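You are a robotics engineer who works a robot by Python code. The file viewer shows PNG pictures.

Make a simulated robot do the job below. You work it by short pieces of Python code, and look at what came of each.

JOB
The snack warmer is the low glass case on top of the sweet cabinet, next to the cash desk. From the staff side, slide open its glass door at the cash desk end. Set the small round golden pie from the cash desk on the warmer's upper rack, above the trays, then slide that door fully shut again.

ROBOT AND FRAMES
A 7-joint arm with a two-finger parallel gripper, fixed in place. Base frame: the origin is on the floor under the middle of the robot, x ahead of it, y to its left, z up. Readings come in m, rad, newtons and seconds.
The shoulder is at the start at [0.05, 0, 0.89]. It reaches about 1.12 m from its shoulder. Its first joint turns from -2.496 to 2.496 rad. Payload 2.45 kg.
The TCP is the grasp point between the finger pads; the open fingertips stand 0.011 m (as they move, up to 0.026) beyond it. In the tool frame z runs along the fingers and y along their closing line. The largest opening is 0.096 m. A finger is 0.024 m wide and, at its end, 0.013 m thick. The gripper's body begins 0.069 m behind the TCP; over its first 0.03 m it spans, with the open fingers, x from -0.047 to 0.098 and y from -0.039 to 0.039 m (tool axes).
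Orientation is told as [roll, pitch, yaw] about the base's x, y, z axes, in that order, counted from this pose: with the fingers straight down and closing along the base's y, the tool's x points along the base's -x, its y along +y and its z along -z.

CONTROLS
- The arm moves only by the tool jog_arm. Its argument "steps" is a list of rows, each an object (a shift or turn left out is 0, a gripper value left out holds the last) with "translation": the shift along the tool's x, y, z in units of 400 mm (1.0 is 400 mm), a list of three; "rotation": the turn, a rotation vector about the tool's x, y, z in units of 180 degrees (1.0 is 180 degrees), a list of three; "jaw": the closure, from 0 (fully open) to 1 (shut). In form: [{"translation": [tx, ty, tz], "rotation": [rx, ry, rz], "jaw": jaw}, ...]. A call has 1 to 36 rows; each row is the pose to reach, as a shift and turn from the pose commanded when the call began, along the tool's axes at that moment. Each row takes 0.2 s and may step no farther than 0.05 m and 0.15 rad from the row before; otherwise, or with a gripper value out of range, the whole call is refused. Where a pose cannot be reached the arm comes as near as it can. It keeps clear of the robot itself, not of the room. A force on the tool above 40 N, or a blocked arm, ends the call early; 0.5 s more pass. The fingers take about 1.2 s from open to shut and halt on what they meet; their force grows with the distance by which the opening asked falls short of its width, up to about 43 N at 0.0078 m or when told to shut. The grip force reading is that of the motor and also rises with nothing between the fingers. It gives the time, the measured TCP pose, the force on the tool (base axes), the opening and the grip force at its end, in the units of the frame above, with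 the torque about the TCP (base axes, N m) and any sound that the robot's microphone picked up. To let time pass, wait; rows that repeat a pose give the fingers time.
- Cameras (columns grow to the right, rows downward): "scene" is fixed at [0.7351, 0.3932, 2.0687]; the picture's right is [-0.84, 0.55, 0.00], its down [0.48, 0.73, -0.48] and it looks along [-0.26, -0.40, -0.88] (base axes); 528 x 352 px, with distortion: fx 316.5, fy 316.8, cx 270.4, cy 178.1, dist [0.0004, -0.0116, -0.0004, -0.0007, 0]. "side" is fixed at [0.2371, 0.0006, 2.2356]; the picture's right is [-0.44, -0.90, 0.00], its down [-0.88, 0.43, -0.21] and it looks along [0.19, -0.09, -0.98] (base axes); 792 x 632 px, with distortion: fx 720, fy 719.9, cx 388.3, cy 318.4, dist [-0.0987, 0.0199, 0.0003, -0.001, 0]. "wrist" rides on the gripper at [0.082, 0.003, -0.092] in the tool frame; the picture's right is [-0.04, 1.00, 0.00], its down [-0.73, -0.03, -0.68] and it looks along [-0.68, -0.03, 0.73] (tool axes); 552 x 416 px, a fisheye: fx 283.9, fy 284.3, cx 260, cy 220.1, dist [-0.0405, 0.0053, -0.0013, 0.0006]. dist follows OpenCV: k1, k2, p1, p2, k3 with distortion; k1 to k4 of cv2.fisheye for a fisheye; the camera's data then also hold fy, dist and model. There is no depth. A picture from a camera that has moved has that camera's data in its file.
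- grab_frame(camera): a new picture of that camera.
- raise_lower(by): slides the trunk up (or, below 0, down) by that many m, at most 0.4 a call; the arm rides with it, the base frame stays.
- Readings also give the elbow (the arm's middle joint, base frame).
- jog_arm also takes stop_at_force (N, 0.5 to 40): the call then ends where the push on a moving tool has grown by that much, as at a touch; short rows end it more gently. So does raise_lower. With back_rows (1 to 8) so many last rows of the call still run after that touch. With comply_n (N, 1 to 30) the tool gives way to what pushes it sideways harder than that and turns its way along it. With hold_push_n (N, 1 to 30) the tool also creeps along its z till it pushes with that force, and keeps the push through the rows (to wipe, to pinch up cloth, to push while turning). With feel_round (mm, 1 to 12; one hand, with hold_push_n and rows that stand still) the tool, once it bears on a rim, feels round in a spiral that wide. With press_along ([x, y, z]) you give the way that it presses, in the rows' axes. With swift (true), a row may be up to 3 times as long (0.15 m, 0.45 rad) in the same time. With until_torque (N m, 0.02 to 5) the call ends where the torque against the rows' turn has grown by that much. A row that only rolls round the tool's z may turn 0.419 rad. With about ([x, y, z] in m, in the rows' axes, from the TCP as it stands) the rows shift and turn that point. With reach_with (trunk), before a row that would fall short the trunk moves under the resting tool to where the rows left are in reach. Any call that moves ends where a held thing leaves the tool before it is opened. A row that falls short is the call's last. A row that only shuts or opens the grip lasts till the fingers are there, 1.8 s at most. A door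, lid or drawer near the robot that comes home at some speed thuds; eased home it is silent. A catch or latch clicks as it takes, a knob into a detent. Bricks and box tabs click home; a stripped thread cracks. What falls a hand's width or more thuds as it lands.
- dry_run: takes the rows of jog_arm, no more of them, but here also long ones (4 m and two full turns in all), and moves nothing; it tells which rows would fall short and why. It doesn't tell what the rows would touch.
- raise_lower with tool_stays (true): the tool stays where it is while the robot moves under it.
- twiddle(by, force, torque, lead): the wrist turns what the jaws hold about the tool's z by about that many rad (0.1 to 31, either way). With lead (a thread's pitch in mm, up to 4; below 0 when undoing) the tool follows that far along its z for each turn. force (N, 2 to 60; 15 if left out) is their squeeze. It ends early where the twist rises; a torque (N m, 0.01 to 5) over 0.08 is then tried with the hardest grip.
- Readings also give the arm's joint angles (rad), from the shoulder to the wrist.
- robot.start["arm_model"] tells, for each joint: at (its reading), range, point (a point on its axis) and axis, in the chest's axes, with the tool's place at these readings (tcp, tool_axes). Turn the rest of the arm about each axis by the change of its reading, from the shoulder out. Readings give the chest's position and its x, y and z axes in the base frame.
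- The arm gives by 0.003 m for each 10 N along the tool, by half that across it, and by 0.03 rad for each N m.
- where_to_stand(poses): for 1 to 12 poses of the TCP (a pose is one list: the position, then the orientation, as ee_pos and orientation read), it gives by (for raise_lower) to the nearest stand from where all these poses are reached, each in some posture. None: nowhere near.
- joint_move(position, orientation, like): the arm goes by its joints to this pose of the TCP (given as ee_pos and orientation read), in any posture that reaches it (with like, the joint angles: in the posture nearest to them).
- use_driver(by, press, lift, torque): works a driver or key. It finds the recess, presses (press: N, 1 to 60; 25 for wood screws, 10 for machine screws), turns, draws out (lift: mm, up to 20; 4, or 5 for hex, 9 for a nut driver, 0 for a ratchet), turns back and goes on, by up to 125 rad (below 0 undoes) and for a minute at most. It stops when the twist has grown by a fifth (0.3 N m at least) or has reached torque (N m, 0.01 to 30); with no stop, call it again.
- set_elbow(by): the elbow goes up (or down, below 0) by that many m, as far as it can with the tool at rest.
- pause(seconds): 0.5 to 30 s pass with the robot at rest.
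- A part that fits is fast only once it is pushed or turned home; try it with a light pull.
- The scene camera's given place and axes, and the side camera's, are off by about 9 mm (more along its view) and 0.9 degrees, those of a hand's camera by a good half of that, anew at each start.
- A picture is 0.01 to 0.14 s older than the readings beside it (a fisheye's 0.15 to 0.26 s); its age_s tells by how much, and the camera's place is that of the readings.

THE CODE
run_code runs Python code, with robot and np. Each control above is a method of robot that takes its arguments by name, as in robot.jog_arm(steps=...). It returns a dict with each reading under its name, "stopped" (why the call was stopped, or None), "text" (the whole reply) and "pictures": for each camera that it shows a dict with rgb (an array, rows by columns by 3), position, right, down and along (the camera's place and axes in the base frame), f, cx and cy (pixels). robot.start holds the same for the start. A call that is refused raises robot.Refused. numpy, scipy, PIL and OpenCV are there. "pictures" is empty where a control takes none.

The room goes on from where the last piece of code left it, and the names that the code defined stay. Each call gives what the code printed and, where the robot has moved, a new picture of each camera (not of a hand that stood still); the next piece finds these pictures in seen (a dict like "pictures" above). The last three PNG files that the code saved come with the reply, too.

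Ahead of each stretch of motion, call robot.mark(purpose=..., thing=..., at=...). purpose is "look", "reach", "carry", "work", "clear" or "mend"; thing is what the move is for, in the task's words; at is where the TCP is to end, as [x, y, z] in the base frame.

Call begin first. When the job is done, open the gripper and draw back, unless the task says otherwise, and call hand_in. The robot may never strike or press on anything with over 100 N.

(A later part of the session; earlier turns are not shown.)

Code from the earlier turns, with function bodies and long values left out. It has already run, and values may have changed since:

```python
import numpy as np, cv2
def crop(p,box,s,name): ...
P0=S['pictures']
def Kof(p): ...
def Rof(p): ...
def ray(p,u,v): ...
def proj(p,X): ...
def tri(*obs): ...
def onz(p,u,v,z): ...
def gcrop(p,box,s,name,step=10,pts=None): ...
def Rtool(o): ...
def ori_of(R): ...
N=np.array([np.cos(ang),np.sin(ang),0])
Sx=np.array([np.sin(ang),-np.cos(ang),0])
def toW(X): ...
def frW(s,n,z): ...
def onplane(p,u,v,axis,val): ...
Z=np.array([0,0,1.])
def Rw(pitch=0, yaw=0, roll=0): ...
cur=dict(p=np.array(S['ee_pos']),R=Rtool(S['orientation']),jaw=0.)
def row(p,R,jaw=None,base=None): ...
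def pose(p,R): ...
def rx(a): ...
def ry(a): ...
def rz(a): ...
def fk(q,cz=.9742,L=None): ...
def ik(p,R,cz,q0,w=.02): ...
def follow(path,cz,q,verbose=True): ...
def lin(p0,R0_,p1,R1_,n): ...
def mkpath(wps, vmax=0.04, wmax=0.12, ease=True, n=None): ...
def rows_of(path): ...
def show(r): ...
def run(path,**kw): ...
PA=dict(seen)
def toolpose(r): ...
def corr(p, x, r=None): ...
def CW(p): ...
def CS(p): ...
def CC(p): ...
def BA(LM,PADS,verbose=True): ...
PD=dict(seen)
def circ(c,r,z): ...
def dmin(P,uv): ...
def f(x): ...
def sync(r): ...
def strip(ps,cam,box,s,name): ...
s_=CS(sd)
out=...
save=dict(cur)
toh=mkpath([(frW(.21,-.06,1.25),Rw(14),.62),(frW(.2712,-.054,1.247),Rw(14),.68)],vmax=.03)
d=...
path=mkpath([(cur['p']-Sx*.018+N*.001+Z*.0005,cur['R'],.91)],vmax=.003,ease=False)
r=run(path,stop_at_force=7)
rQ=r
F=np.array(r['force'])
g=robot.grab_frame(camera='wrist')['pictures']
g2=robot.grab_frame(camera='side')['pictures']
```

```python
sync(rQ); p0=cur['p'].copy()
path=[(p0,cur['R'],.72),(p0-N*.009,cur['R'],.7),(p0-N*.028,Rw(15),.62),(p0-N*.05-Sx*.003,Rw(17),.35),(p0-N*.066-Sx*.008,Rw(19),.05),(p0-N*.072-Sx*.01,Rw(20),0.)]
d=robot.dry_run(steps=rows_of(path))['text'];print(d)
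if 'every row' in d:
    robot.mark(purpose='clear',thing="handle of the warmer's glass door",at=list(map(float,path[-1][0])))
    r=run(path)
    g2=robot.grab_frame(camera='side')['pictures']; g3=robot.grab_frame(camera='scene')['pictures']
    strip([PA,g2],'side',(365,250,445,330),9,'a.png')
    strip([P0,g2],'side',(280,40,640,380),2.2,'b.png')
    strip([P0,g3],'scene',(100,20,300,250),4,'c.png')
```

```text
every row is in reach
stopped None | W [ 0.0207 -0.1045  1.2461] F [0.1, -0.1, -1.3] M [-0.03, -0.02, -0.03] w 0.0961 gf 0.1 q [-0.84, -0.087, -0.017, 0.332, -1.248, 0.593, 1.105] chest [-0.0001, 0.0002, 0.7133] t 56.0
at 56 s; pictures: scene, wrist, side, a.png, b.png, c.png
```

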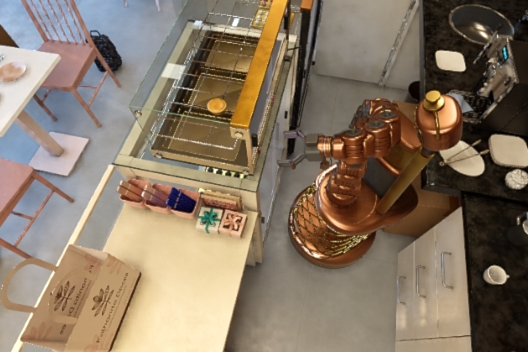

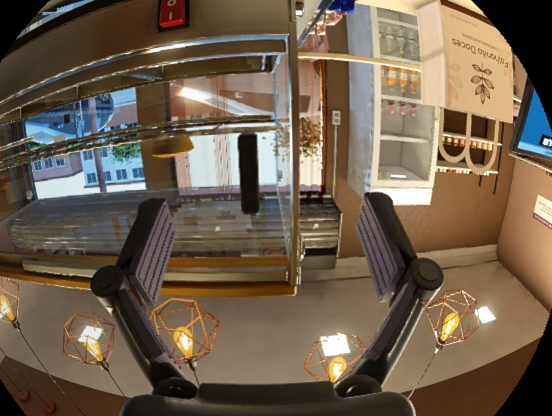

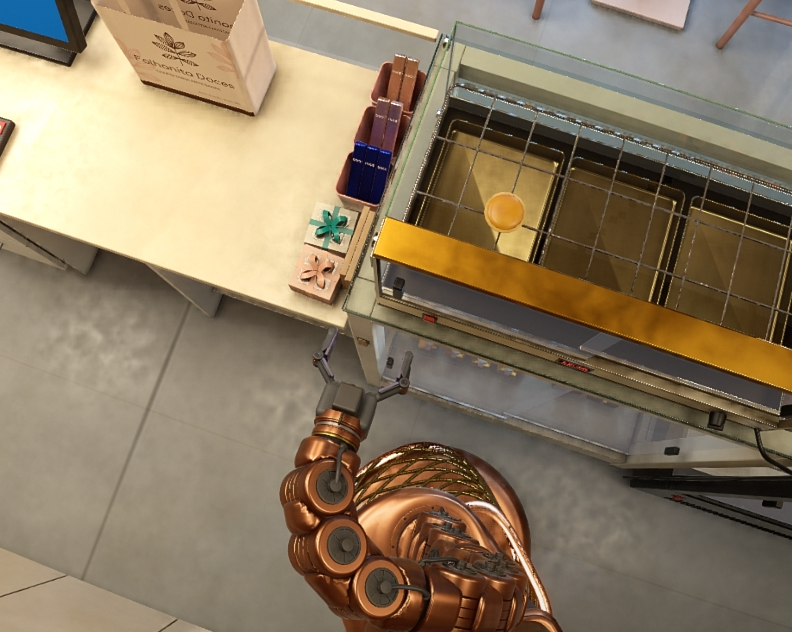

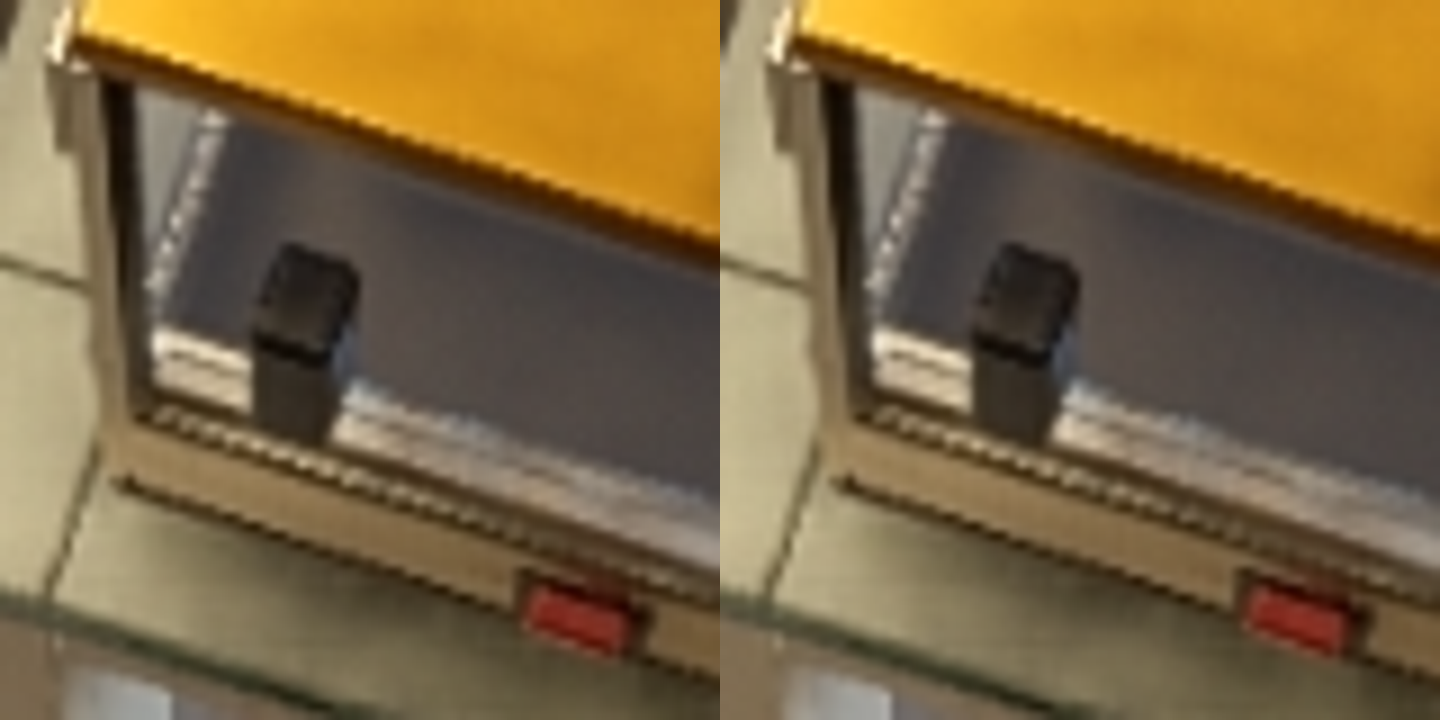

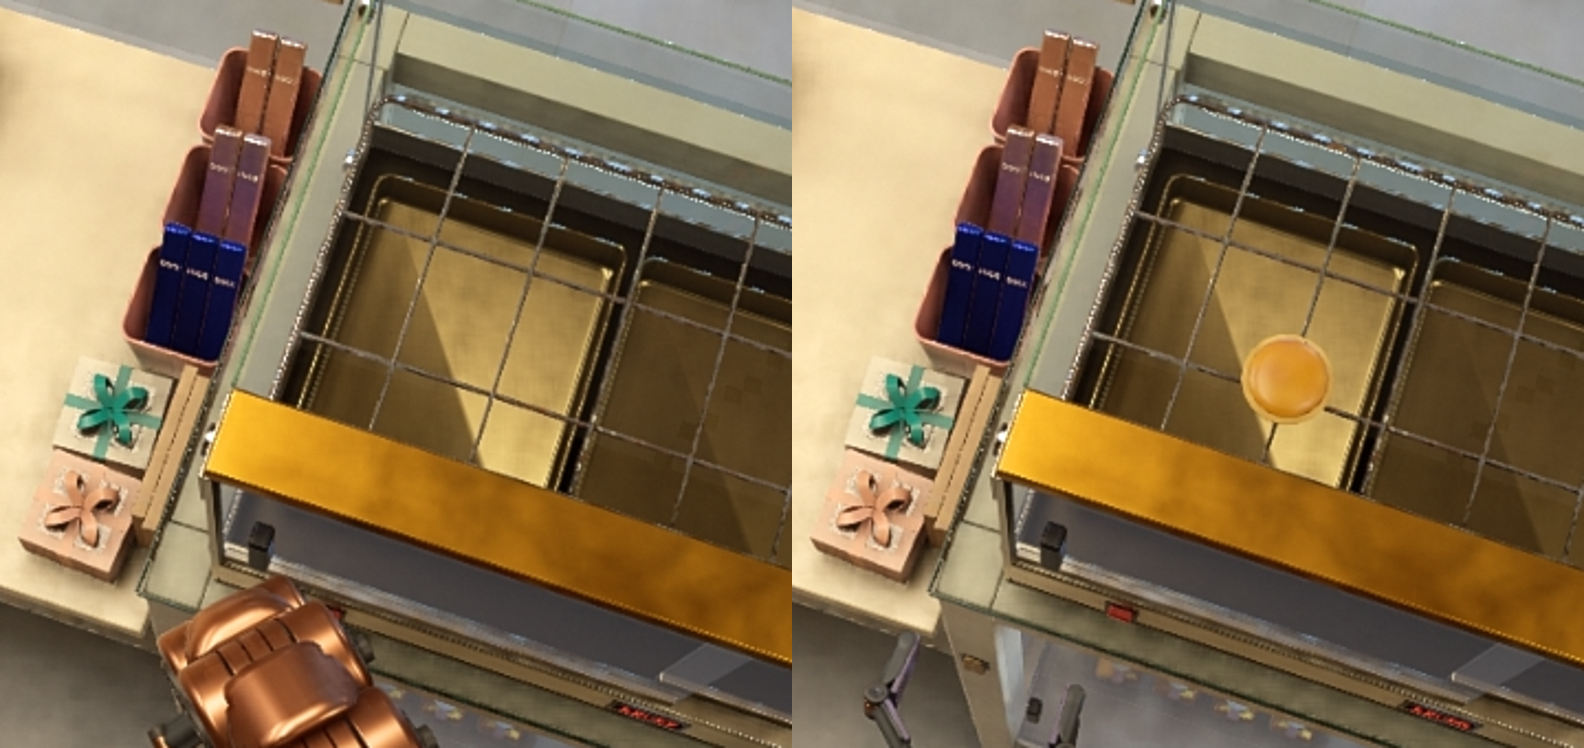

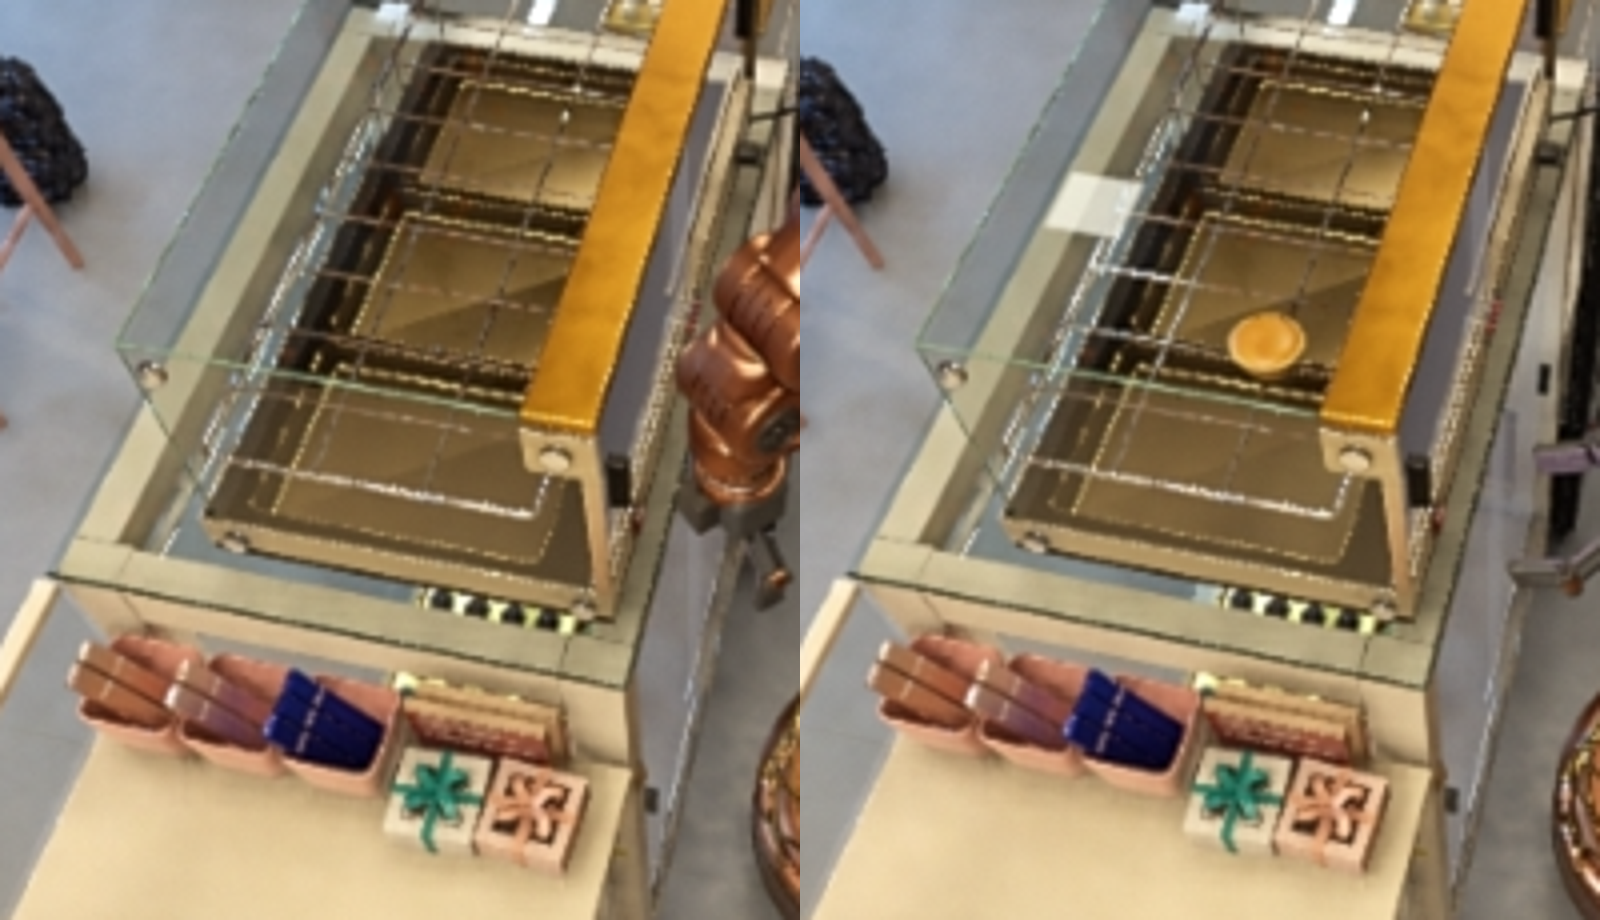

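Request:
hand_in()

```text
Handed in.
```

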